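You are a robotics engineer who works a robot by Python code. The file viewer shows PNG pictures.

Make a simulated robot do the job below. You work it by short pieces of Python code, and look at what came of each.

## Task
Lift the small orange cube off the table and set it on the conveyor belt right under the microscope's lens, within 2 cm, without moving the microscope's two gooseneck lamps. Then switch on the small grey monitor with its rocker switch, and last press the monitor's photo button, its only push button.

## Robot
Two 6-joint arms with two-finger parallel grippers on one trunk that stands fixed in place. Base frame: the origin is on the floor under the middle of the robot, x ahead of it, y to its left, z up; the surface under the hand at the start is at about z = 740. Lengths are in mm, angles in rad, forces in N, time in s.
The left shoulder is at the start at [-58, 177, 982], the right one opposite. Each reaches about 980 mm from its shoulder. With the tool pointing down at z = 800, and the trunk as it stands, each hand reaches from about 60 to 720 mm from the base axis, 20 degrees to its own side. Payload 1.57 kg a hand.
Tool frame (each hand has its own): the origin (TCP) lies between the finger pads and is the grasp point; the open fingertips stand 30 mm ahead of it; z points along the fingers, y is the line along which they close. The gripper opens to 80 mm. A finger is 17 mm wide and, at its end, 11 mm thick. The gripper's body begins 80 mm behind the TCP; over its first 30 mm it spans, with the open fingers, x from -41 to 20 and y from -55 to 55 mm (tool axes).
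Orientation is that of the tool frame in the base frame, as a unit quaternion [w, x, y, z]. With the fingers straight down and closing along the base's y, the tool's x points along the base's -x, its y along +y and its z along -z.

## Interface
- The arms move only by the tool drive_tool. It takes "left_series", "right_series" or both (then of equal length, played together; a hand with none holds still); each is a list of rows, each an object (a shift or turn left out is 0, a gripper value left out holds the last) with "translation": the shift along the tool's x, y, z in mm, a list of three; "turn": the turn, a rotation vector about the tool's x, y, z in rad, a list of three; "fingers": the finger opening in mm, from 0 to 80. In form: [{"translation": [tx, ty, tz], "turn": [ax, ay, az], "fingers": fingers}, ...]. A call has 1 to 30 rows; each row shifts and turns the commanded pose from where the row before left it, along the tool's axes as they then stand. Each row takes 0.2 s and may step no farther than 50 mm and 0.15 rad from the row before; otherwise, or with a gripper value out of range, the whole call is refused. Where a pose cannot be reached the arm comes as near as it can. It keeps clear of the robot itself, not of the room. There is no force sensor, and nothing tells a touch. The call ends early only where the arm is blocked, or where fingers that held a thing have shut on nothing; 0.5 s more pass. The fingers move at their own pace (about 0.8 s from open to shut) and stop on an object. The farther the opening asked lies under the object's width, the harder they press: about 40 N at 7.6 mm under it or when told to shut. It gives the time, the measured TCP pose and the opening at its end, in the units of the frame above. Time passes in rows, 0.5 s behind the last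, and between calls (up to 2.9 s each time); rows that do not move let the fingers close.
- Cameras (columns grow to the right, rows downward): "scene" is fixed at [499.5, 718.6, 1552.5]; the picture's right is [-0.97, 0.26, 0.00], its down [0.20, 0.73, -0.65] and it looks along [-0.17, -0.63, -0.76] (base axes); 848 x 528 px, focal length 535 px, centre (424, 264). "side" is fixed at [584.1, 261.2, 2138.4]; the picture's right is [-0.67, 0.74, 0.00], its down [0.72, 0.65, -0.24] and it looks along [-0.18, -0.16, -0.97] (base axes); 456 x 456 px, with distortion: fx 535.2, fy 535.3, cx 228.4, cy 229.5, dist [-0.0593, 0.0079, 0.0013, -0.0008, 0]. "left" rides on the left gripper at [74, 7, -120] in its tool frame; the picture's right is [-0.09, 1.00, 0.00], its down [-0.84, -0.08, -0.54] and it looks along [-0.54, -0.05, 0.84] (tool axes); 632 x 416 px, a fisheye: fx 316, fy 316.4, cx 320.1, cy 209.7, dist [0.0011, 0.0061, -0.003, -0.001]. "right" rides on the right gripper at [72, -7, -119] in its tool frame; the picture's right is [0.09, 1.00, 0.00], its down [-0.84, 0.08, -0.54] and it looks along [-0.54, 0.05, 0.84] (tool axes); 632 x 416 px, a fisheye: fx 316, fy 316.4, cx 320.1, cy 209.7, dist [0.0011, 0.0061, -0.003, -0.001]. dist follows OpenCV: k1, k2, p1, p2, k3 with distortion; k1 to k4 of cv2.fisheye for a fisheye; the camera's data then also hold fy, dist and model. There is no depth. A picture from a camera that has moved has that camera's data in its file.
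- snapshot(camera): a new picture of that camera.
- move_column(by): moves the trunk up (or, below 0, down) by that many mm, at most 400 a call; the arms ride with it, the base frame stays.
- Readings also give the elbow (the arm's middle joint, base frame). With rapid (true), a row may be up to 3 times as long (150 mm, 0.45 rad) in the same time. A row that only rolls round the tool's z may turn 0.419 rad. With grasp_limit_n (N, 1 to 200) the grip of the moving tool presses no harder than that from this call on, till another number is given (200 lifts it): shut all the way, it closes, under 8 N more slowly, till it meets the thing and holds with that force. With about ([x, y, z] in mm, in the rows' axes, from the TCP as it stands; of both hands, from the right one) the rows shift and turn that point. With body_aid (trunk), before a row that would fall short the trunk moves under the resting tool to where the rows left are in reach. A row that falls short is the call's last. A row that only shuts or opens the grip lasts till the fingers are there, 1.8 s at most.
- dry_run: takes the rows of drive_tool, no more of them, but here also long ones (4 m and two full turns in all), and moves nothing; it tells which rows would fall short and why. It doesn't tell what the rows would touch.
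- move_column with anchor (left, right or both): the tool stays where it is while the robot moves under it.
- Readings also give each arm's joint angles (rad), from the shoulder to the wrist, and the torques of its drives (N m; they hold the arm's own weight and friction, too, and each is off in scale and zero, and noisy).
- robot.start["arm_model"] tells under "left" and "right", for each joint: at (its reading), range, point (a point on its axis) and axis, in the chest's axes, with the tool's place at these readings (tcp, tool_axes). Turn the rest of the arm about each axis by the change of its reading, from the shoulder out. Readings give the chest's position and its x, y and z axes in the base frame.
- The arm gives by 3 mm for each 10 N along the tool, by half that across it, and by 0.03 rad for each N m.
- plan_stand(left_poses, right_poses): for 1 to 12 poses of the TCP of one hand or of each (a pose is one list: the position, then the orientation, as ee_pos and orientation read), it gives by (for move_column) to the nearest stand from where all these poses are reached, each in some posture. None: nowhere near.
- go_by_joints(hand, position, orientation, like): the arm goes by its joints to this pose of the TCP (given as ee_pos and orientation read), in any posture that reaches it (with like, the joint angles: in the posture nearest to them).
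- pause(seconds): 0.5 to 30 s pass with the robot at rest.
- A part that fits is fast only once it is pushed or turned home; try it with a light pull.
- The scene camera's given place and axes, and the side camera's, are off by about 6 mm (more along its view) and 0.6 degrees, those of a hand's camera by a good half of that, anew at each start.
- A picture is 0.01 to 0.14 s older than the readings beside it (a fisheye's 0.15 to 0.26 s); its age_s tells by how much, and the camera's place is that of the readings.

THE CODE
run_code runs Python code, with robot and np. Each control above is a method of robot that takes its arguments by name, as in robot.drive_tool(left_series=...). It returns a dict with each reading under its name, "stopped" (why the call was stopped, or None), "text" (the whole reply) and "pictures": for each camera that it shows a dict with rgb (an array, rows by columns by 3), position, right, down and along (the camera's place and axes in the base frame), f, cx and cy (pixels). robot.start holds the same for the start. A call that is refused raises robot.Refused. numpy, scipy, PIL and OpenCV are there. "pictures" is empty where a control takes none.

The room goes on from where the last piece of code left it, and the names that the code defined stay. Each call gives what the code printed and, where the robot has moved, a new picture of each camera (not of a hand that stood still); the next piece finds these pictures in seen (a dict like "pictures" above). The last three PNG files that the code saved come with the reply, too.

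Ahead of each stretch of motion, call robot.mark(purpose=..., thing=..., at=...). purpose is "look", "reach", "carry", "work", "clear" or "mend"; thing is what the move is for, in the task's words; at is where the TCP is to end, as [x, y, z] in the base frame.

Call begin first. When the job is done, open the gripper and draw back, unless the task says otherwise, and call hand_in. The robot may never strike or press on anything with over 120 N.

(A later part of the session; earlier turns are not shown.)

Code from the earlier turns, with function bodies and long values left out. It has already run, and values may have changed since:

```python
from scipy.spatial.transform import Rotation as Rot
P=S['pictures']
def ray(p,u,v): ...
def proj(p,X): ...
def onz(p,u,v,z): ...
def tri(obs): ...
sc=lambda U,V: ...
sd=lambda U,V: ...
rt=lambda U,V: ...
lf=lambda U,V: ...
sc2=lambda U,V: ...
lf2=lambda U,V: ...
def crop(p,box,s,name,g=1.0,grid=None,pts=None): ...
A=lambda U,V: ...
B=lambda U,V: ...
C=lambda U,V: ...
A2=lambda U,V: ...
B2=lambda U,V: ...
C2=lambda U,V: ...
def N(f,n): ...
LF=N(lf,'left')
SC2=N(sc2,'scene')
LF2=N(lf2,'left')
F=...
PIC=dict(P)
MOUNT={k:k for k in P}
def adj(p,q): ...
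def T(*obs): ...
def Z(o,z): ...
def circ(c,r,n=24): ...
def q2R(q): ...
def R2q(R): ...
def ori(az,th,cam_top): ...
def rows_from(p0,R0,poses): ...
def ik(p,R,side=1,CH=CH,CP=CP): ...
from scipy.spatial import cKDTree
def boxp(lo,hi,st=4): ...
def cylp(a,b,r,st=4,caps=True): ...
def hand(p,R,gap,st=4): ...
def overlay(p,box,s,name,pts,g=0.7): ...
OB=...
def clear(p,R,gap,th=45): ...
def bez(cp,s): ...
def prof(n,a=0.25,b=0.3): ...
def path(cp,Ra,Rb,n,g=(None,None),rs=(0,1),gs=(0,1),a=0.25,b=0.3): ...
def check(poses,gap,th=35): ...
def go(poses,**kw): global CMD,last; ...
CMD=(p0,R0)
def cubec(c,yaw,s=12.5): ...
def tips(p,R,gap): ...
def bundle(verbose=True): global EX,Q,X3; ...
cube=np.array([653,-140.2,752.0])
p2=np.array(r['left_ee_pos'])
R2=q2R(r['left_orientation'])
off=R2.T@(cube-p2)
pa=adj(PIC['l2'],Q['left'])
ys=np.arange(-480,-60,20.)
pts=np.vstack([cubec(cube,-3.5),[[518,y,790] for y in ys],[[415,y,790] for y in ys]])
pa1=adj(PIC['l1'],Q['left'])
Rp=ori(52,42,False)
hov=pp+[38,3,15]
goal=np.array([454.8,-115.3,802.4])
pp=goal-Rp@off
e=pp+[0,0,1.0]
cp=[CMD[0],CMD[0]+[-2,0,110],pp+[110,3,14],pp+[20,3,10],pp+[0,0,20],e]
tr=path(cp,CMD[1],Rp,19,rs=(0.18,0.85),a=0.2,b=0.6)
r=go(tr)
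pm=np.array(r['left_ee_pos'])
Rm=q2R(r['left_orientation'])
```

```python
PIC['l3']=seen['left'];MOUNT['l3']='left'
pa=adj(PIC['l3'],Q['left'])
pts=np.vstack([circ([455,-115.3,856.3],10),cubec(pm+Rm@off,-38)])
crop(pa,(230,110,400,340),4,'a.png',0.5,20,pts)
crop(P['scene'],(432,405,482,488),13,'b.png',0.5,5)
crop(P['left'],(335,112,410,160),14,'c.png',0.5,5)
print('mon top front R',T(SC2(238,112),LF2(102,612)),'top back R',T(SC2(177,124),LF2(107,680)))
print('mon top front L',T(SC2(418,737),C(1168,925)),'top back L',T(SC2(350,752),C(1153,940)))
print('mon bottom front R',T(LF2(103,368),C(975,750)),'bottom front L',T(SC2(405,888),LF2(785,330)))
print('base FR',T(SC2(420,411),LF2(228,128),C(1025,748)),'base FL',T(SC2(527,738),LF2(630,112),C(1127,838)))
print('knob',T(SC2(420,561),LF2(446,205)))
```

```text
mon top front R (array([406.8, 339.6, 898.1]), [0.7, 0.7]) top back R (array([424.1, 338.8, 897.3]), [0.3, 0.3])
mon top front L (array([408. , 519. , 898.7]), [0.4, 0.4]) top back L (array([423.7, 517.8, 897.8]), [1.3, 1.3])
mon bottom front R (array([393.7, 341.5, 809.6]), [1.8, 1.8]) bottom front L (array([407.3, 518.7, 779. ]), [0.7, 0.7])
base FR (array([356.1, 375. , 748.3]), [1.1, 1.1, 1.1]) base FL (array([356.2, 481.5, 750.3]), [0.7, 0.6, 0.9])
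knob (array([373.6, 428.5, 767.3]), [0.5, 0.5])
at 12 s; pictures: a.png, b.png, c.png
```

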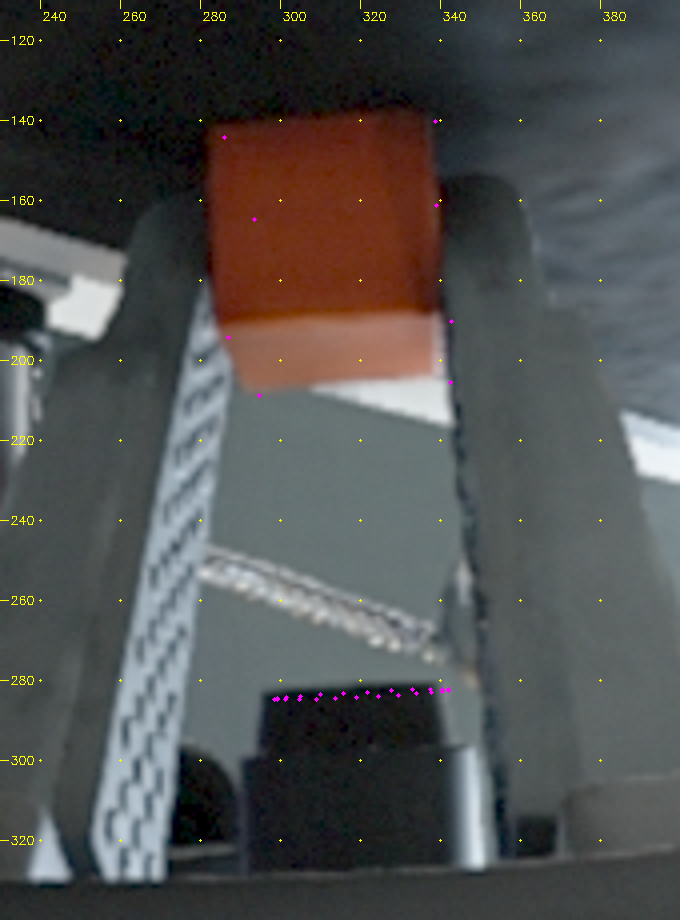

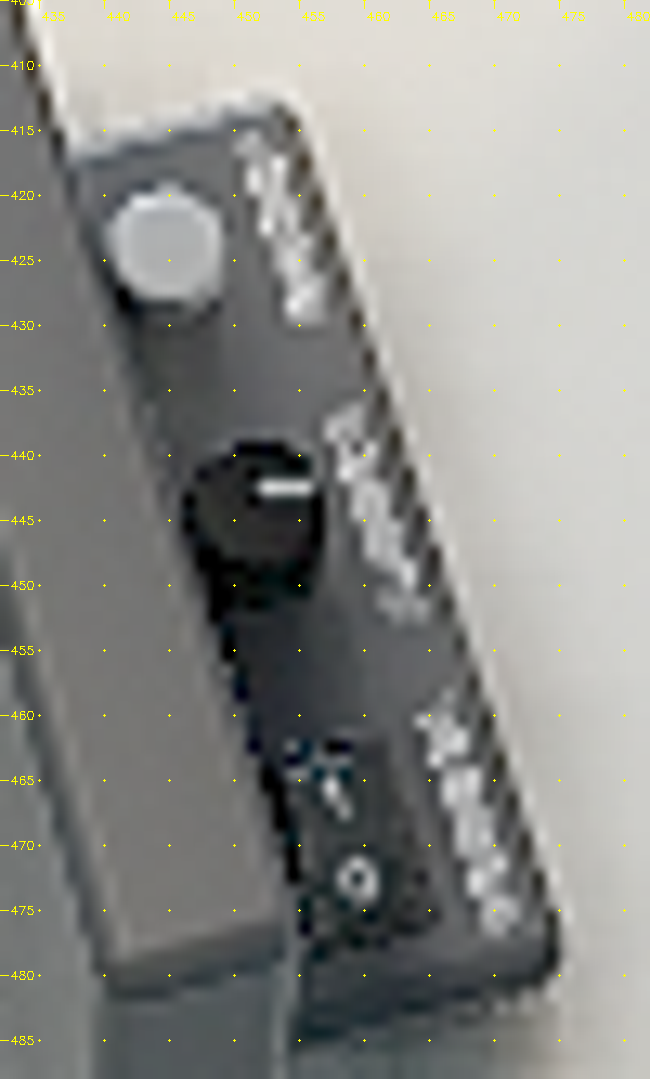

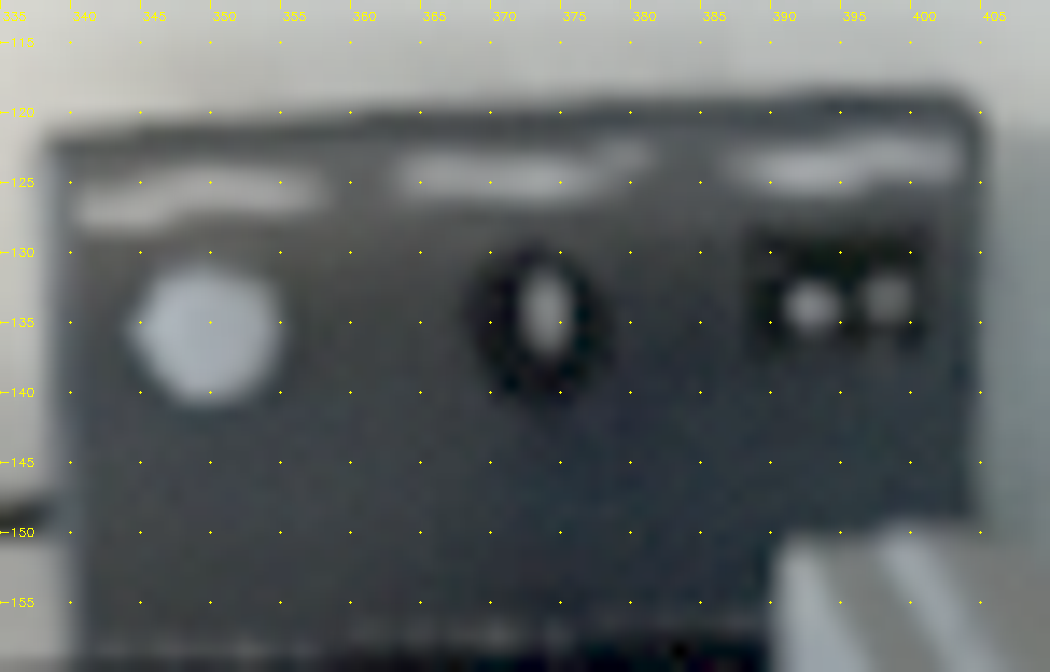

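```python
OB['mon']=boxp([406,338,778],[425,520,899]);OB['mbase']=boxp([356,375,740],[462,482,752]);OB['knob']=cylp([377,428.3,752],[377,428.3,768],8.5,2)
OB['cube']=boxp([-12.5]*3,[12.5]*3,2)@Rot.from_euler('z',-38,degrees=True).as_matrix().T+goal
KD={k:cKDTree(v) for k,v in OB.items()}
Rs=ori(180,20,False);EDGE=np.array([8.5,0,30.])
def tcp_for(edge,R=Rs): return np.array(edge,float)-R@EDGE
down=CMD[0]+[0,0,-1.5]
h=np.array([np.cos(np.radians(52)),np.sin(np.radians(52)),0]);dr=h*0.82+np.array([0,0,0.57])
rel=[(down,Rp,None),(down,Rp,None),(down,Rp,40)]
back=down+65*dr
out=path([down,back],Rp,Rp,5,a=0.5,b=0.3)
check(rel+out,25,25)
hovS=tcp_for([377,452.5,782])
sv=CMD;CMD=(back,Rp)
tm=path([back,back+120*dr,[450,200,960],[290,330,930],hovS+[-35,0,70],hovS],Rp,Rs,24,g=(40,0),gs=(0.3,1),rs=(0.03,0.92),a=0.2,b=0.3)
check(tm,40,45);CMD=sv
```

```text
[ 464. -104.  819.] 1 0.0 536 [ 0.63  1.72 -1.96] {'finger/scope': 18, 'finger/belt': 1, 'finger/cube': 0, 'body/scope': 21}
[ 464. -104.  819.] 0 0.0 536 [ 0.63  1.72 -1.96] {'finger/scope': 18, 'finger/belt': 1, 'finger/cube': 0, 'body/scope': 21}
[ 464. -104.  819.] 0 0.0 536 [ 0.63  1.72 -1.96] {'finger/scope': 21, 'finger/belt': 1, 'finger/cube': 7, 'body/scope': 21}
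[ 467. -100.  822.] 6 0.0 538 [ 0.63  1.72 -1.97] {'finger/scope': 23, 'finger/belt': 4, 'finger/cube': 7}
[474. -91. 831.] 15 0.0 543 [ 0.63  1.73 -1.98] {'finger/belt': 13, 'finger/cube': 7}
[483. -79. 841.] 18 0.0 550 [ 0.63  1.74 -2.  ] {'finger/belt': 23, 'finger/cube': 14}
[492. -67. 851.] 18 0.0 557 [ 0.63  1.76 -2.02] {}
[497. -62. 856.] 9 0.0 561 [ 0.62  1.76 -2.02] {}
every row is in reach
[499. -58. 859.] 5 0.0 563 [ 0.62  1.76 -2.03] {'finger/scope': 39, 'finger/belt': 41, 'finger/cube': 44}
[505. -47. 867.] 15 0.006 567 [ 0.62  1.77 -2.04] {}
[510. -29. 879.] 23 0.094 561 [ 0.63  1.75 -1.99] {}
[511.  -3. 892.] 29 0.117 548 [ 0.64  1.71 -1.92] {'finger/lampL': 37}
[506.  26. 903.] 31 0.128 531 [ 0.64  1.68 -1.85] {'finger/lampL': 31}
[498.  55. 911.] 31 0.129 510 [ 0.64  1.64 -1.78] {'finger/lampL': 37}
[487.  83. 918.] 31 0.129 489 [ 0.64  1.61 -1.72] {}
[474. 111. 923.] 31 0.129 467 [ 0.63  1.57 -1.65] {}
[460. 139. 926.] 31 0.129 446 [ 0.62  1.54 -1.58] {}
[445. 167. 928.] 31 0.129 425 [ 0.61  1.5  -1.52] {}
[430. 194. 928.] 31 0.129 406 [ 0.6   1.47 -1.45] {}
[414. 222. 928.] 31 0.129 388 [ 0.58  1.44 -1.39] {}
[400. 249. 925.] 31 0.129 372 [ 0.57  1.41 -1.33] {}
[385. 277. 922.] 31 0.129 359 [ 0.54  1.38 -1.26] {}
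[372. 305. 916.] 31 0.129 347 [ 0.52  1.35 -1.2 ] {'finger/mon': 37}
[361. 333. 909.] 31 0.129 338 [ 0.49  1.32 -1.13] {'finger/mon': 24}
[353. 362. 899.] 31 0.129 333 [ 0.46  1.29 -1.05] {'finger/mon': 32}
[348. 390. 887.] 31 0.127 331 [ 0.42  1.26 -0.96] {'finger/mon': 37}
[348. 415. 872.] 29 0.12 332 [ 0.38  1.22 -0.86] {'finger/mon': 38}
[354. 434. 855.] 26 0.107 337 [ 0.33  1.19 -0.75] {'finger/mon': 34}
[361. 446. 839.] 22 0.009 345 [ 0.33  1.19 -0.75] {'finger/mon': 26, 'finger/knob': 40, 'body/mon': 44}
[369. 451. 825.] 16 0.0 351 [ 0.33  1.19 -0.74] {'finger/mon': 19, 'finger/mbase': 42, 'finger/knob': 26, 'body/mon': 30}
[373. 452. 816.] 10 0.0 354 [ 0.33  1.19 -0.74] {'finger/mon': 15, 'finger/mbase': 33, 'finger/knob': 18, 'body/mon': 23}
[375. 452. 813.] 3 0.0 355 [ 0.33  1.19 -0.73] {'finger/mon': 13, 'finger/mbase': 30, 'finger/knob': 15, 'body/mon': 20}
every row is in reach
at 12 s; pictures: scene, side
```

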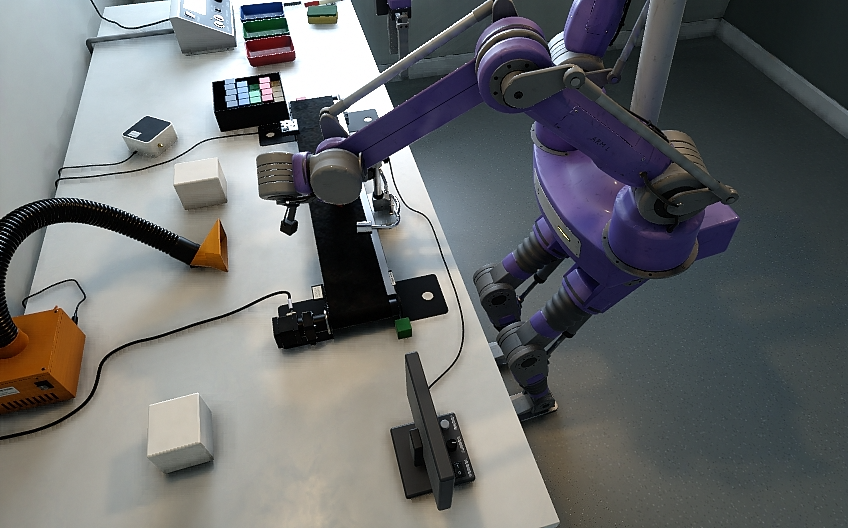

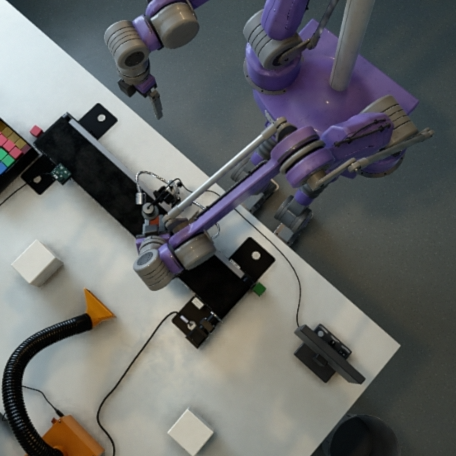

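```python
robot.mark(purpose="clear",thing="small orange cube",at=[float(v) for v in back])
r=go(rel+out)
PIC['l4']=r['pictures']['left'];MOUNT['l4']='left'
pa=adj(PIC['l4'],Q['left'])
pts=np.vstack([circ([455,-115.3,856.3],10),cubec(goal,-38),[[449.3,-163,840.4]]])
crop(pa,(220,90,420,300),4.5,'a.png',0.5,20,pts)
```

```text
t: 14.4
left_ee_pos: [496.0, -60.4, 854.5]
left_orientation: [0.158, 0.838, 0.411, -0.323]
left_finger_gap: 40.2
left_joint angles: [-0.188, 0.796, 0.0, 1.918, 0.627, 1.765, -2.023]
left_joint torques: [-0.44, -19.36, 0.14, -6.98, 0.45, 0.25, -0.01]
left_elbow: [213.9, 129.9, 1180.9]
right_ee_pos: [285.1, -280.0, 1014.5]
right_orientation: [-0.001, -0.001, 1.0, 0.001]
right_finger_gap: 80.0
right_joint angles: [0.328, -0.286, 0.0, 1.656, 0.049, 1.429, -0.333]
right_joint torques: [0.21, -6.96, 0.21, -9.61, -0.03, 0.07, -0.05]
right_elbow: [-100.2, -143.8, 1324.4]
left joints allow a turn about the tool's z of: [0.873, -4.887]
trunk travel left (down, up): [-265.0, 62.0]
chest position: [-87.5, 1.2, 986.4]
chest axes: [[0.9887, 0.0, -0.1498], [0.0, 1.0, 0.0], [0.1498, 0.0, 0.9887]]
stopped None err [-0.682  1.274 -1.637] [-0.001  0.002  0.004]
Traceback (most recent call last):
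  File "code24", line 4, in <module>
    PIC['l4']=r['pictures']['left'];MOUNT['l4']='left'
              ~~~~~~~~~~~~~^^^^^^^^
KeyError: 'left'
at 14 s; pictures: scene, left, side
```

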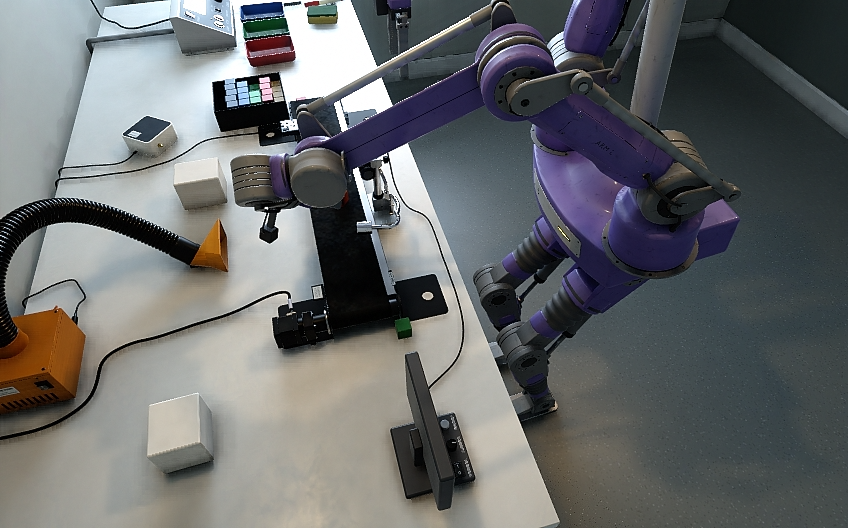

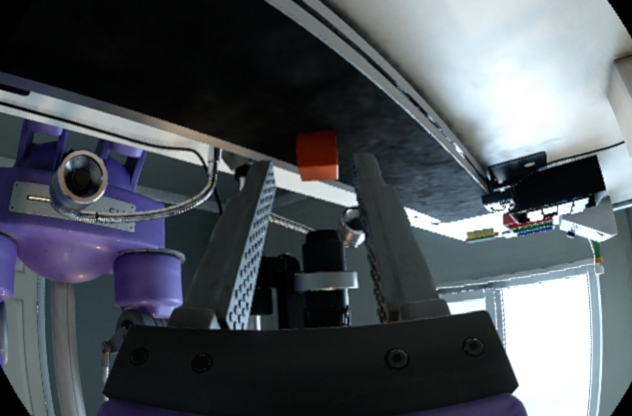

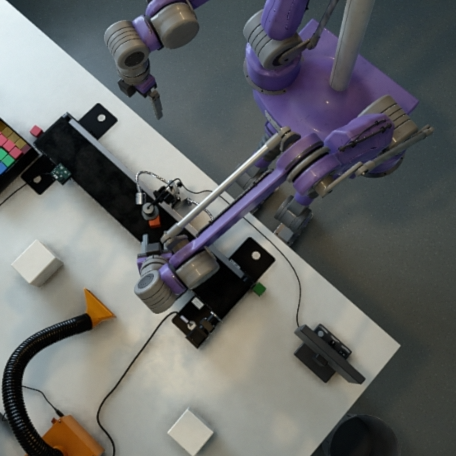

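```python
PIC['l4']=seen['left'];MOUNT['l4']='left'
pa=adj(PIC['l4'],Q['left'])
pts=np.vstack([circ([455,-115.3,856.3],10),cubec(goal,-38),[[449.3,-163,840.4],[428,27,850]]])
crop(pa,(30,110,400,330),3.6,'a.png',0.5,20,pts)
print('lampL',T(('l4',81,176),('side',197,249.5),LF(705,440)))
Rs=ori(180,22,False)
def tcp_for(edge): return np.array(edge,float)-Rs@EDGE
hovS=tcp_for([372,453,781])
tm=path([back,back+140*dr+[10,0,10],[450,190,990],[255,300,940],hovS+[-40,0,70],hovS],Rp,Rs,24,g=(40,0),gs=(0.3,1),rs=(0.03,0.92),a=0.2,b=0.3)
check(tm,40,50)
```

```text
lampL (array([434. ,  25.1, 842.3]), [3.2, 5.7, 5.3])
[499. -58. 859.] 5 0.0 563 [ 0.62  1.76 -2.03] {'finger/scope': 39, 'finger/belt': 41, 'finger/cube': 44}
[507. -48. 869.] 15 0.006 569 [ 0.62  1.77 -2.04] {'finger/scope': 48}
[514. -30. 883.] 24 0.094 565 [ 0.63  1.74 -1.98] {}
[518.  -6. 899.] 30 0.117 556 [ 0.64  1.71 -1.92] {'finger/lampL': 46}
[515.  23. 914.] 33 0.128 540 [ 0.65  1.67 -1.85] {'finger/lampL': 44}
[505.  52. 926.] 33 0.129 520 [ 0.65  1.64 -1.78] {}
[492.  81. 935.] 33 0.129 497 [ 0.65  1.6  -1.72] {}
[476. 109. 941.] 33 0.129 473 [ 0.64  1.56 -1.65] {}
[459. 136. 945.] 33 0.129 448 [ 0.64  1.53 -1.59] {}
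[441. 164. 946.] 33 0.129 424 [ 0.63  1.49 -1.53] {}
[422. 191. 946.] 33 0.129 402 [ 0.62  1.46 -1.47] {}
[404. 218. 944.] 33 0.129 381 [ 0.6   1.43 -1.41] {}
[386. 245. 940.] 33 0.129 362 [ 0.59  1.4  -1.35] {}
[370. 273. 934.] 33 0.129 345 [ 0.57  1.38 -1.29] {}
[355. 301. 926.] 33 0.129 332 [ 0.55  1.35 -1.23] {}
[344. 330. 916.] 33 0.129 321 [ 0.53  1.32 -1.16] {'finger/mon': 41}
[336. 359. 903.] 33 0.129 315 [ 0.5   1.29 -1.09] {'finger/mon': 48}
[333. 388. 888.] 32 0.127 313 [ 0.46  1.25 -1.  ] {}
[336. 413. 871.] 31 0.12 316 [ 0.42  1.21 -0.9 ] {'finger/mon': 49}
[344. 433. 854.] 27 0.107 322 [ 0.37  1.17 -0.78] {'finger/mon': 43}
[353. 445. 837.] 23 0.009 332 [ 0.37  1.17 -0.78] {'finger/mon': 34, 'finger/knob': 41}
[361. 451. 824.] 17 0.0 340 [ 0.36  1.17 -0.77] {'finger/mon': 26, 'finger/mbase': 41, 'finger/knob': 26, 'body/mon': 39}
[367. 453. 815.] 11 0.0 343 [ 0.36  1.17 -0.77] {'finger/mon': 20, 'finger/mbase': 32, 'finger/knob': 17, 'body/mon': 32}
[369. 453. 812.] 4 0.0 345 [ 0.36  1.17 -0.76] {'finger/mon': 18, 'finger/mbase': 29, 'finger/knob': 14, 'body/mon': 29}
every row is in reach
at 14 s; pictures: scene, side, a.png
```

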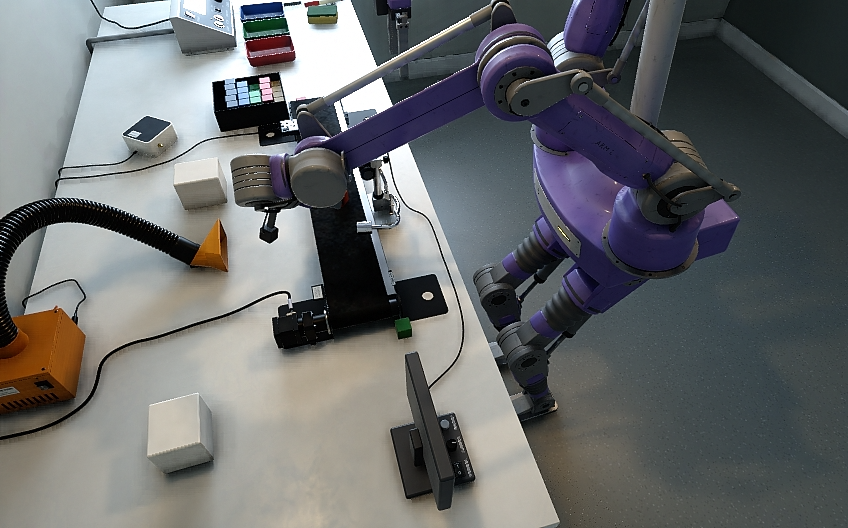

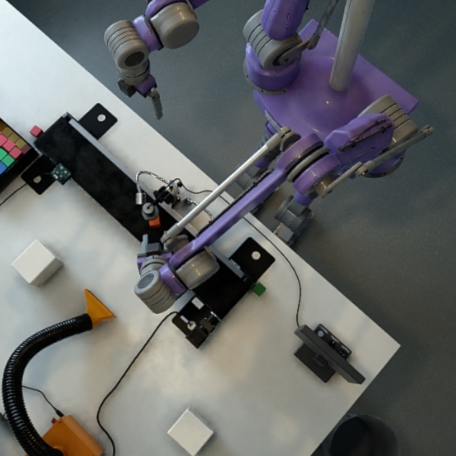

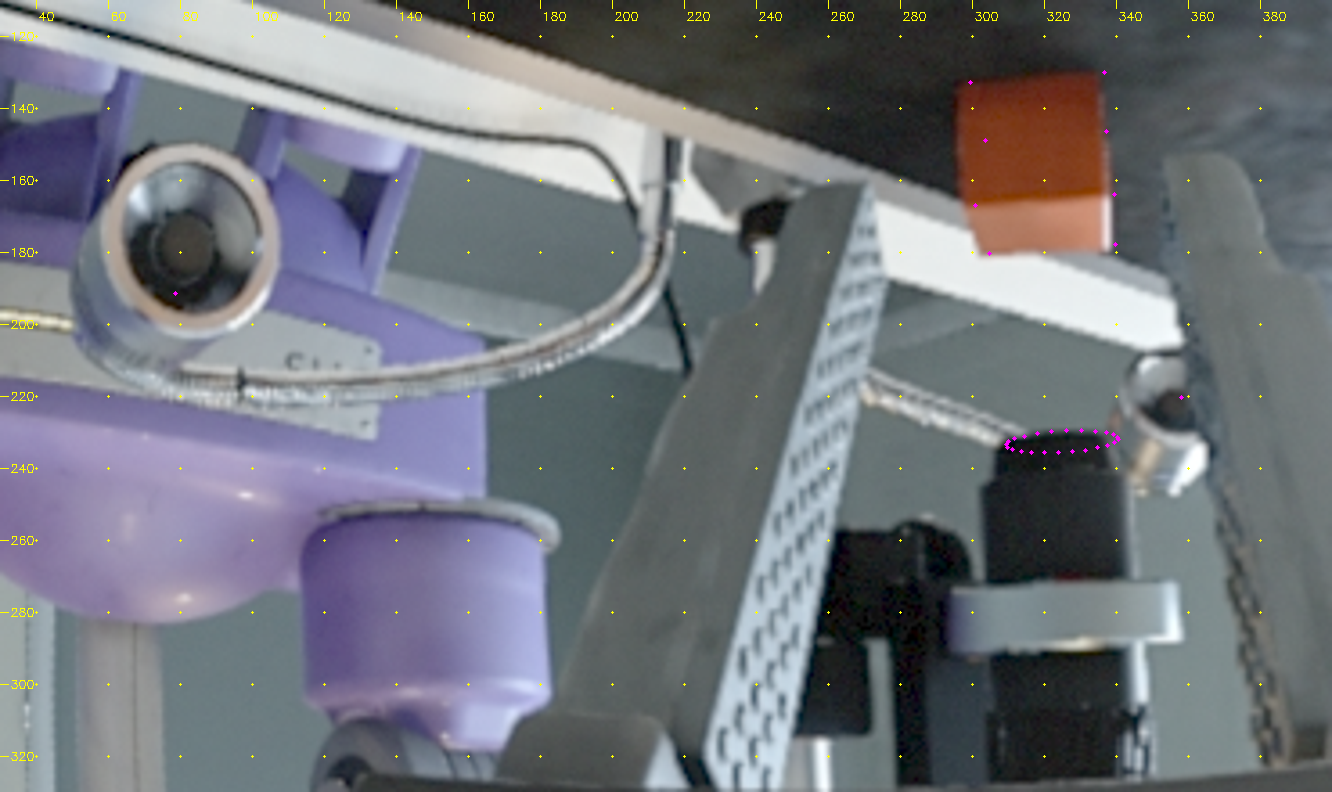

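```python
robot.mark(purpose="reach",thing="monitor's rocker switch",at=[float(v) for v in hovS])
r=go(tm)
```

```text
t: 19.6
left_ee_pos: [367.5, 452.7, 811.0]
left_orientation: [0.19, -0.001, 0.982, 0.001]
left_finger_gap: 0.1
left_joint angles: [0.688, 0.363, 0.0, 2.41, 0.356, 1.166, -0.759]
left_joint torques: [1.56, -12.21, 0.04, -5.49, 0.11, -0.29, 0.07]
left_elbow: [82.4, 253.2, 1284.0]
right_ee_pos: [285.1, -280.0, 1014.5]
right_orientation: [-0.001, -0.001, 1.0, 0.001]
right_finger_gap: 80.0
right_joint angles: [0.328, -0.286, 0.0, 1.656, 0.049, 1.429, -0.333]
right_joint torques: [-0.11, -6.86, 0.56, -9.91, -0.05, 0.07, -0.14]
right_elbow: [-100.2, -143.8, 1324.4]
left joints allow a turn about the tool's z of: [2.094, -3.665]
trunk travel left (down, up): [-265.0, 62.0]
chest position: [-87.5, 1.2, 986.4]
chest axes: [[0.9887, 0.0, -0.1498], [0.0, 1.0, 0.0], [0.1498, 0.0, 0.9887]]
stopped None err [-1.143 -0.3   -1.   ] [0.002 0.002 0.002]
at 20 s; pictures: scene, left, side
```

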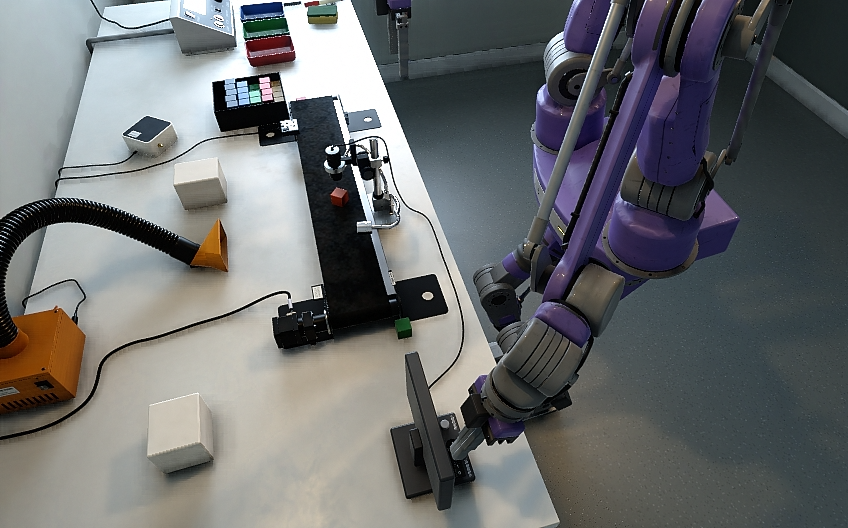

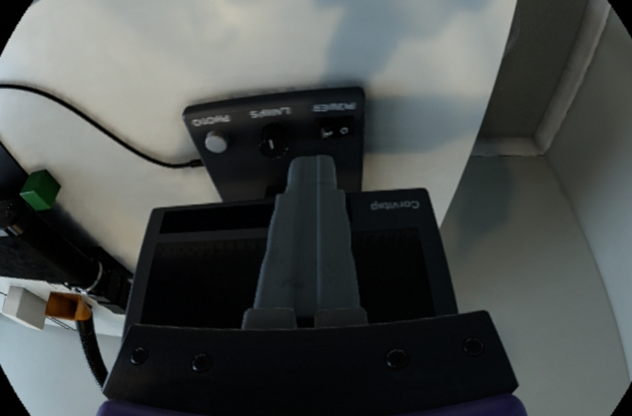

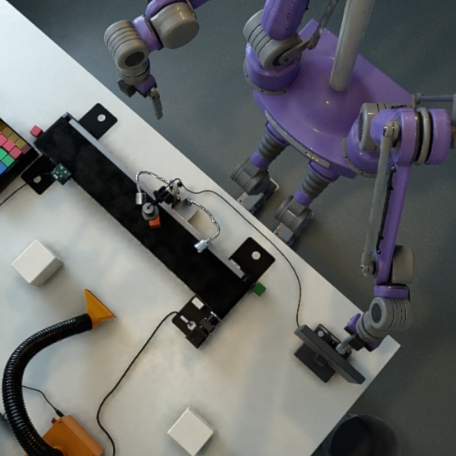

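```python
PIC['l5']=seen['left'];MOUNT['l5']='left';PIC['s5']=seen['scene'];MOUNT['s5']='scene'
p5=np.array(r['left_ee_pos']);R5=q2R(r['left_orientation'])
pa=adj(PIC['l5'],Q['left'])
pts=np.vstack([[X3['I'],X3['O'],X3['button'],[373.6,428.5,767.3]],tips(p5,R5,0)])
crop(pa,(175,75,380,200),6,'a.png',0.45,10,pts)
crop(pa,(280,95,370,175),12,'b.png',0.4,10)
crop(adj(PIC['s5'],Q['scene']),(425,400,500,490),11,'c.png',0.5,10,pts)
```

```text
at 20 s; pictures: a.png, b.png, c.png
```

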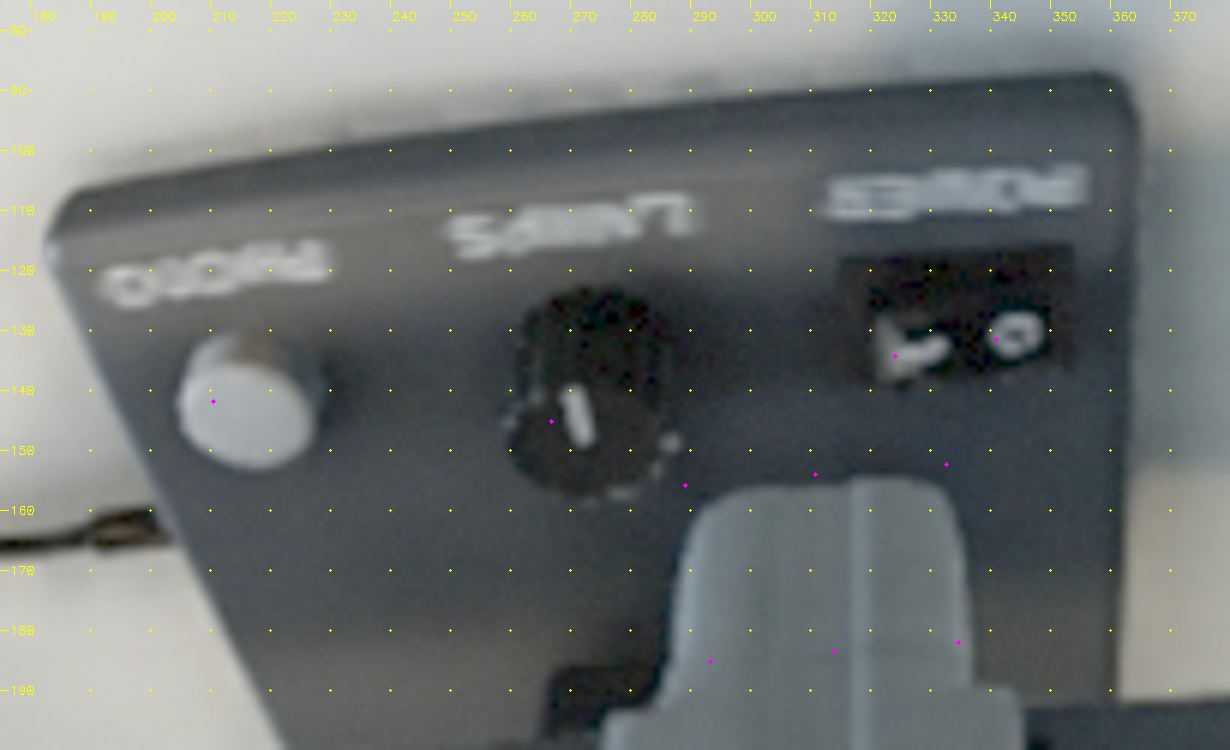

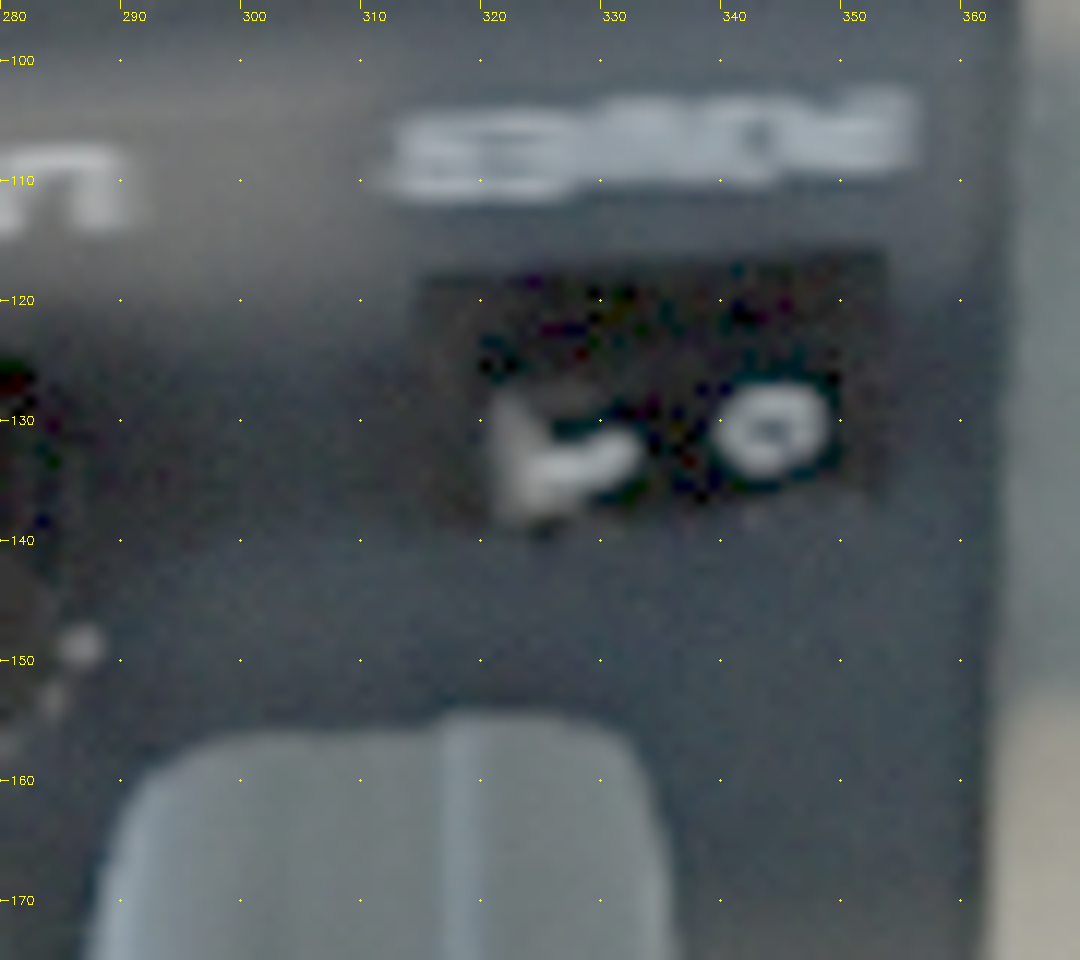

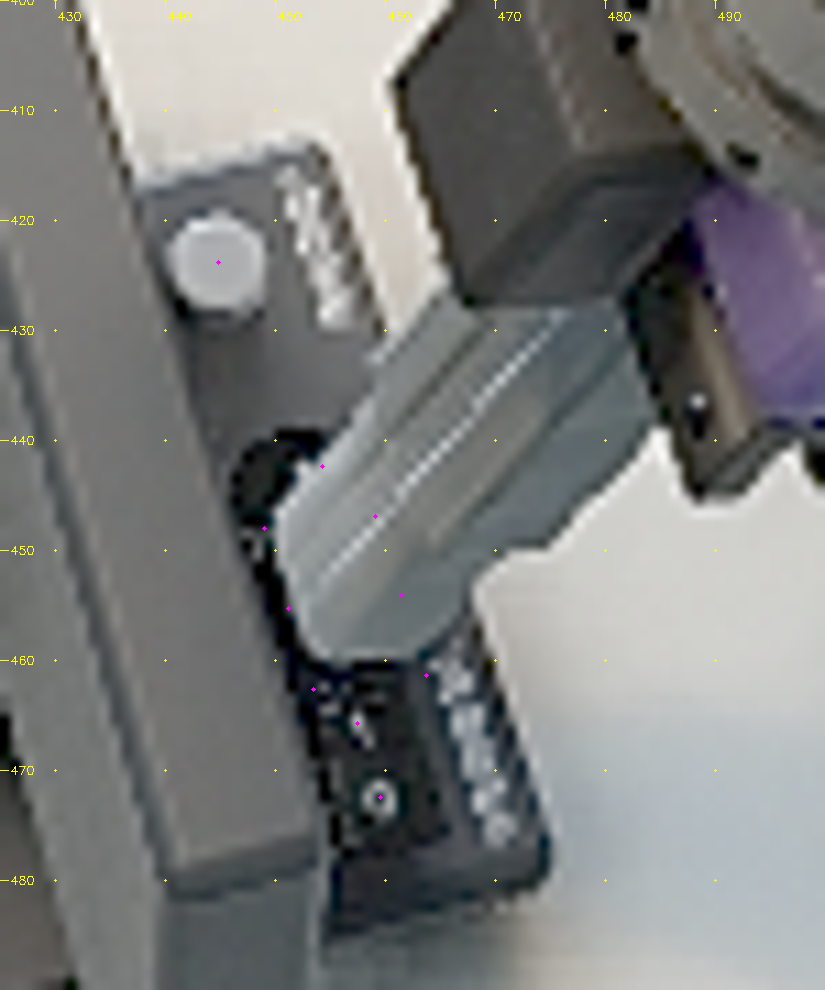

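```python
F['I'].append(('l5',328.5,133.3));F['O'].append(('l5',344.3,130.5));F['button'].append(('l5',216,144))
F['kmark']=[('l5',271.3,144.3),('scene',454,442.4),('left',373.9,134.2)]
F['POWER']=[('l5',334.5,107),('scene',468.3,468.3),('left',396,124)]
F['PHOTO']=[('l5',211,120.5),('scene',453.6,422.6),('left',349.3,126.2)]
F['lensb']=[('l1',45.8,277.8),('l2',18.5,353.5),('l3',317.5,282),('l4',321.7,233)]
F['cube2']=[('l4',317.5,156),('s5',339.7,197.2)]
bundle(False)
for n in ('I','O','button','kmark','POWER','PHOTO','lensb','cube2','scopetop','cube','tcorner'):
    print(n,X3[n].round(1),[round(float(np.linalg.norm(proj(adj(PIC[c],Q[MOUNT[c]]),X3[n])[0]-[u,v])),1) for c,u,v in F[n]])
zb=X3['POWER'][2]
print('bezel',Z(('l5',314.5,118),zb),Z(('l5',353.7,115.5),zb),[Z(('l5',353.7,136),zb+k) for k in (0,2,3)])
print('rocker end',Z(('l5',321,128),X3['I'][2]+1),Z(('l5',322,139),X3['I'][2]+1))
print('knob edge',Z(('l5',288,148.5),X3['kmark'][2]),Z(('l5',259.5,148.5),X3['kmark'][2]))
print('edge now',p5+R5@EDGE)
pa=adj(PIC['l5'],Q['left']);print(proj(pa,tips(p5,R5,0)))
```

```text
scene [-0.245  5.648 -7.316] [0.02  0.123 0.104]
side [-0.279 -0.54  -8.709] [-0.252  0.034 -0.142]
left [ 2.267 -0.343  3.157] [-0.099  0.408 -0.342]
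right [ 2.03  -2.233 -9.674] [-0.179  0.01   0.37 ]
ex [-4.513  0.802  0.064]
I [378.5 462.4 756.2] [0.3, 0.2, 0.3, 0.5]
O [378.3 472.  755. ] [0.1, 0.3, 0.3, 0.3]
button [377.9 394.  755.1] [0.2, 0.3, 0.4, 0.6, 1.1]
kmark [374.4 430.4 765.6] [0.2, 0.2, 0.2]
POWER [363.5 467.7 751.2] [1.2, 0.3, 0.6]
PHOTO [363.6 394.4 750.6] [0.9, 0.4, 0.2]
lensb [ 453.7 -114.3  856.3] [0.3, 0.3, 0.8, 0.7]
cube2 [ 455.1 -112.5  803.4] [0.1, 0.3]
scopetop [ 454.5 -114.4  923.6] [0.5, 0.2, 0.6, 0.4]
cube [ 653.4 -139.1  752. ] [0.2, 0.3, 0.1, 0.6]
tcorner [257.7 570.1 740.1] [0.0, 0.0]
bezel [370.1 455.4 751.2] [370.3 477.8 751.2] [array([386.2, 477.9, 751.2]), array([384.4, 477.6, 753.2]), array([383.5, 477.5, 754.2])]
rocker end [373.  458.6 757.2] [381.4 458.6 757.2]
knob edge [378.9 439.3 765.6] [376.8 423.3 765.6]
edge now [370.803 452.757 779.995]
[[313.944 183.527]
 [293.588 185.112]
 [313.944 183.527]
 [334.452 182.005]
 [310.884 154.343]
 [289.549 156.158]
 [310.884 154.343]
 [332.399 152.685]]
at 20 s; pictures: none, as the robot has not moved
```

```python
e=tcp_for([377,455.2,752.5])
tr=path([CMD[0],tcp_for([377,455.2,772]),tcp_for([377,455.2,765]),e],Rs,Rs,7,a=0.25,b=0.7)
robot.mark(purpose="work",thing="monitor's rocker switch",at=[float(v) for v in e])
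r=go(tr)
pm=np.array(r['left_ee_pos']);Rm=q2R(r['left_orientation']);print('edge',pm+Rm@EDGE)
```

```text
t: 21.3
left_ee_pos: [374.9, 453.5, 786.7]
left_orientation: [0.192, -0.001, 0.981, 0.0]
left_finger_gap: 0.1
left_joint angles: [0.679, 0.445, 0.0, 2.482, 0.358, 1.164, -0.75]
left_joint torques: [4.34, -11.7, -0.14, -4.48, -0.53, -0.44, -0.05]
left_elbow: [103.7, 267.8, 1268.6]
right_ee_pos: [285.0, -280.5, 1014.4]
right_orientation: [-0.001, -0.001, 1.0, 0.001]
right_finger_gap: 80.0
right_joint angles: [0.328, -0.286, 0.0, 1.658, 0.049, 1.429, -0.333]
right_joint torques: [0.18, -7.2, 0.38, -9.46, -0.03, 0.03, -0.11]
right_elbow: [-100.2, -143.8, 1324.4]
left joints allow a turn about the tool's z of: [2.269, -3.665]
trunk travel left (down, up): [-265.0, 62.0]
chest position: [-87.6, 0.7, 986.5]
chest axes: [[0.9887, 0.0001, -0.1496], [0.0, 1.0, 0.0005], [0.1496, -0.0005, 0.9887]]
stopped None err [ 1.257 -1.7    3.2  ] [-0.    -0.003  0.002]
edge [378.337 453.495 755.709]
at 21 s; pictures: scene, left, side
```

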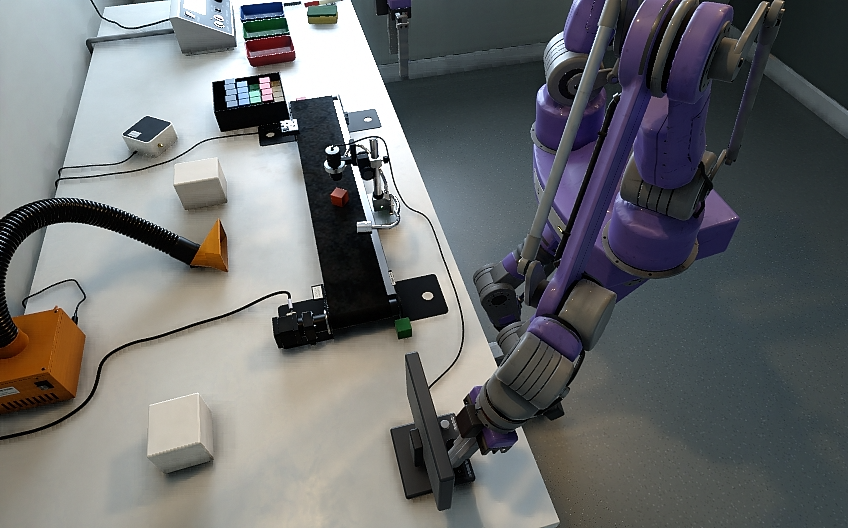

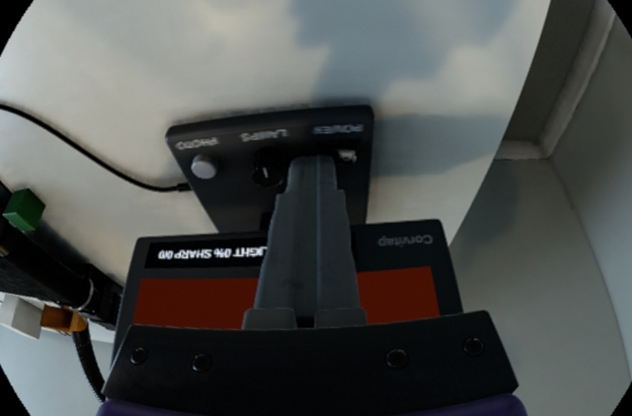

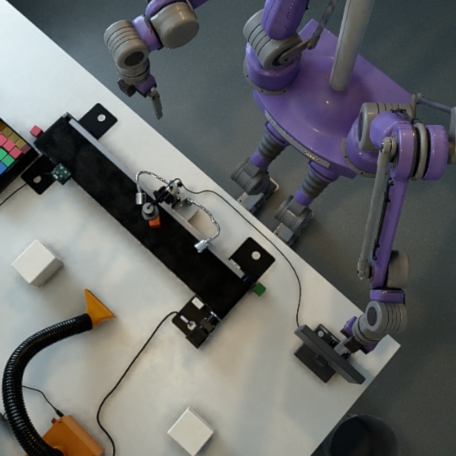

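```python
PIC['l6']=seen['left'];MOUNT['l6']='left'
pa=adj(PIC['l6'],Q['left'])
crop(pa,(130,95,450,300),4,'a.png',0.5,20,np.array([X3['O'],X3['button'],X3['kmark'],X3['POWER'],X3['PHOTO']]))
E=lambda x,y,z:(tcp_for([x,y,z]),Rs,None)
tb=[E(376.5,455.2,758),E(375,455,769),E(373.5,451,780),E(373,440,786),E(373,424,787.5),E(373.5,408,785),E(374.5,398,778),E(375.5,394.5,769),E(376,394,761),E(376,394,756),E(376,394,753),E(376,394,751)]
check(tb,0,20)
```

```text
[373. 455. 789.] 6 0.0 347 [ 0.36  1.16 -0.75] {'finger/mon': 18, 'finger/mbase': 6, 'finger/knob': 7}
[372. 455. 800.] 11 0.0 347 [ 0.36  1.17 -0.76] {'finger/mon': 15, 'finger/mbase': 17, 'finger/knob': 7}
[370. 451. 811.] 12 0.0 344 [ 0.36  1.16 -0.76] {'finger/mon': 17, 'finger/knob': 13}
[370. 440. 817.] 13 0.0 338 [ 0.35  1.16 -0.74] {'finger/mon': 17, 'finger/knob': 18}
[370. 424. 818.] 16 0.0 329 [ 0.34  1.15 -0.71] {'finger/mon': 17, 'finger/knob': 20}
[370. 408. 816.] 16 0.0 320 [ 0.32  1.14 -0.67] {'finger/mon': 17, 'finger/knob': 17}
[371. 398. 809.] 12 0.0 315 [ 0.31  1.13 -0.65] {'finger/mon': 16, 'finger/knob': 15}
[372. 394. 800.] 10 0.0 313 [ 0.31  1.13 -0.64] {'finger/mon': 15, 'finger/mbase': 17, 'finger/knob': 14}
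[373. 394. 792.] 8 0.0 312 [ 0.31  1.13 -0.63] {'finger/mon': 17, 'finger/mbase': 9, 'finger/knob': 15}
[373. 394. 787.] 5 0.0 312 [ 0.31  1.13 -0.63] {'finger/mon': 19, 'finger/mbase': 4, 'finger/knob': 15}
[373. 394. 784.] 3 0.0 311 [ 0.31  1.13 -0.63] {'finger/mbase': 1, 'finger/knob': 15}
[373. 394. 782.] 2 0.0 311 [ 0.31  1.13 -0.63] {'finger/mbase': 0, 'finger/knob': 15}
every row is in reach
at 21 s; pictures: scene, side, a.png
```

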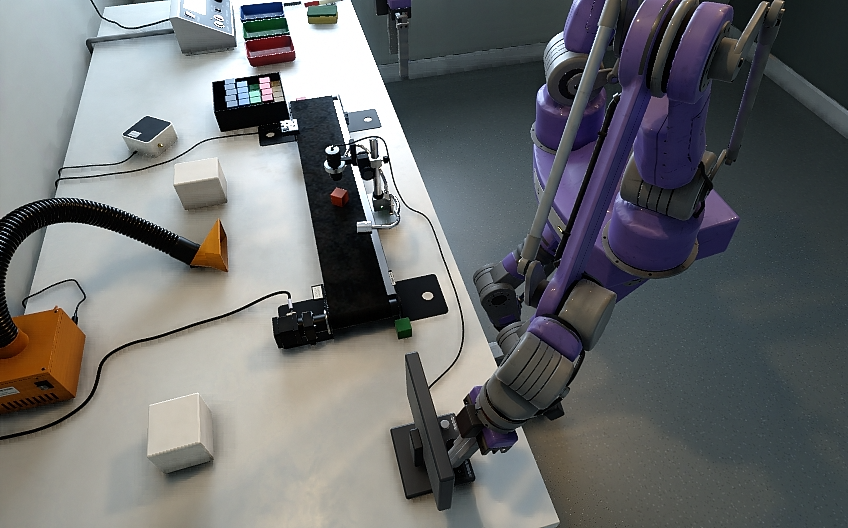

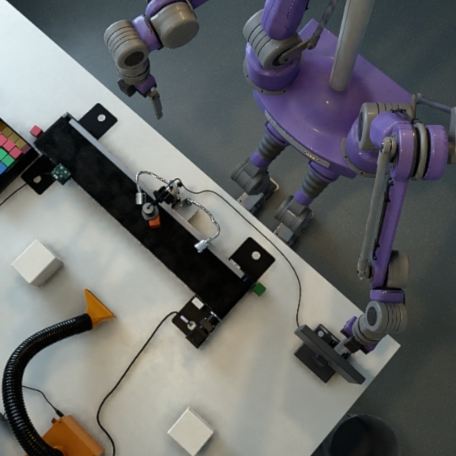

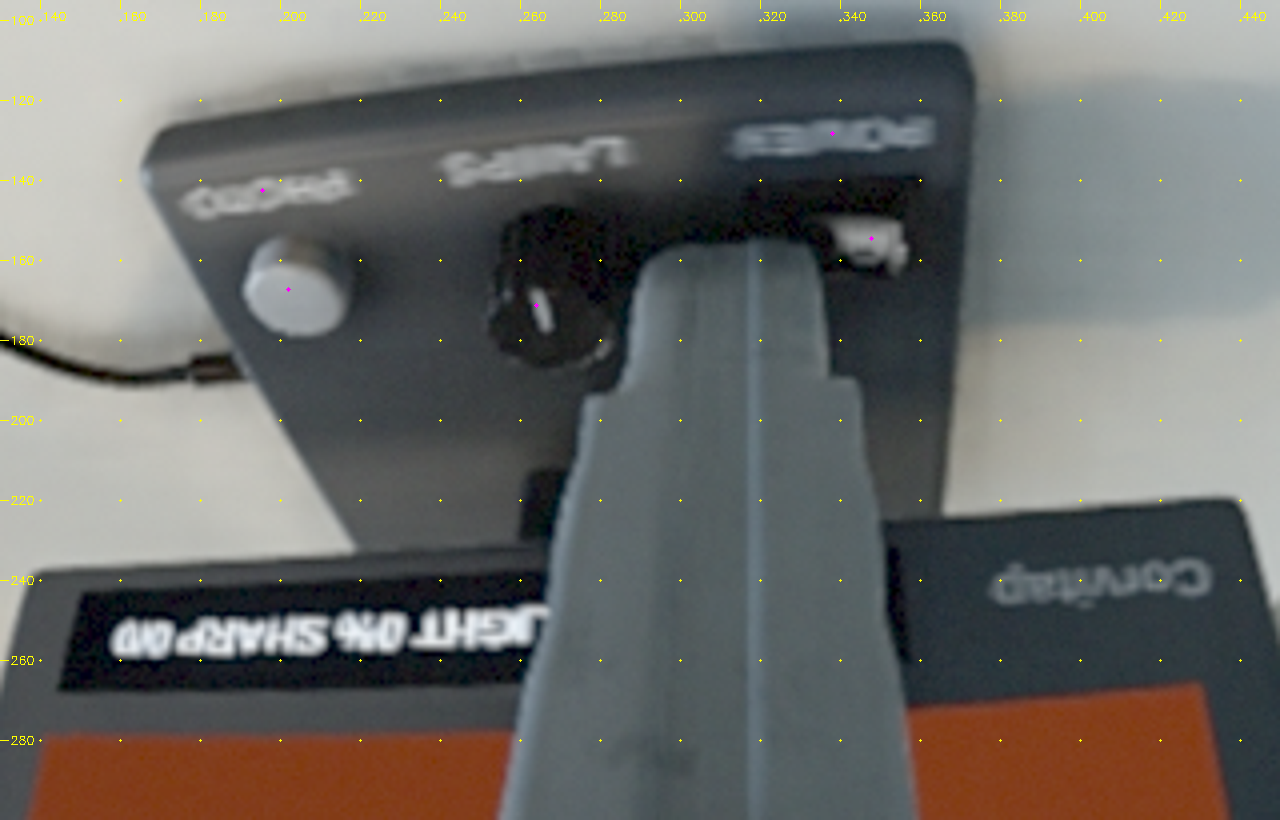

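```python
tb=[E(376.5,455.2,758),E(375,455,769),E(373.5,451,780),E(373,440,786),E(373,424,787.5),E(373.5,408.5,785),E(374.5,399,778),E(375.5,395.5,769),E(376,395,761),E(376,395,756),E(376,395,753),E(376,395,751)]
robot.mark(purpose="work",thing="monitor's photo button",at=[float(v) for v in tb[-1][0]])
r=go(tb)
pm=np.array(r['left_ee_pos']);Rm=q2R(r['left_orientation']);print('edge',pm+Rm@EDGE)
```

```text
t: 23.9
left_ee_pos: [370.3, 394.8, 784.8]
left_orientation: [0.191, -0.002, 0.982, 0.002]
left_finger_gap: 0.1
left_joint angles: [0.565, 0.374, 0.0, 2.536, 0.304, 1.124, -0.632]
left_joint torques: [0.49, -9.81, 0.15, -2.91, 0.14, 0.28, 0.01]
left_elbow: [93.0, 243.4, 1284.5]
right_ee_pos: [284.6, -280.3, 1014.5]
right_orientation: [-0.001, -0.001, 1.0, 0.001]
right_finger_gap: 80.0
right_joint angles: [0.328, -0.286, 0.0, 1.658, 0.049, 1.429, -0.333]
right_joint torques: [-0.12, -7.33, 0.59, -9.54, -0.06, 0.04, -0.04]
right_elbow: [-100.2, -143.8, 1324.4]
left joints allow a turn about the tool's z of: [2.269, -3.491]
trunk travel left (down, up): [-265.0, 62.0]
chest position: [-87.9, 1.0, 986.5]
chest axes: [[0.9888, 0.0, -0.1492], [0.0, 1.0, 0.0003], [0.1492, -0.0002, 0.9888]]
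stopped None err [-2.343 -0.2    2.8  ] [ 0.003 -0.     0.005]
edge [373.664 394.914 753.801]
at 24 s; pictures: scene, left, side
```

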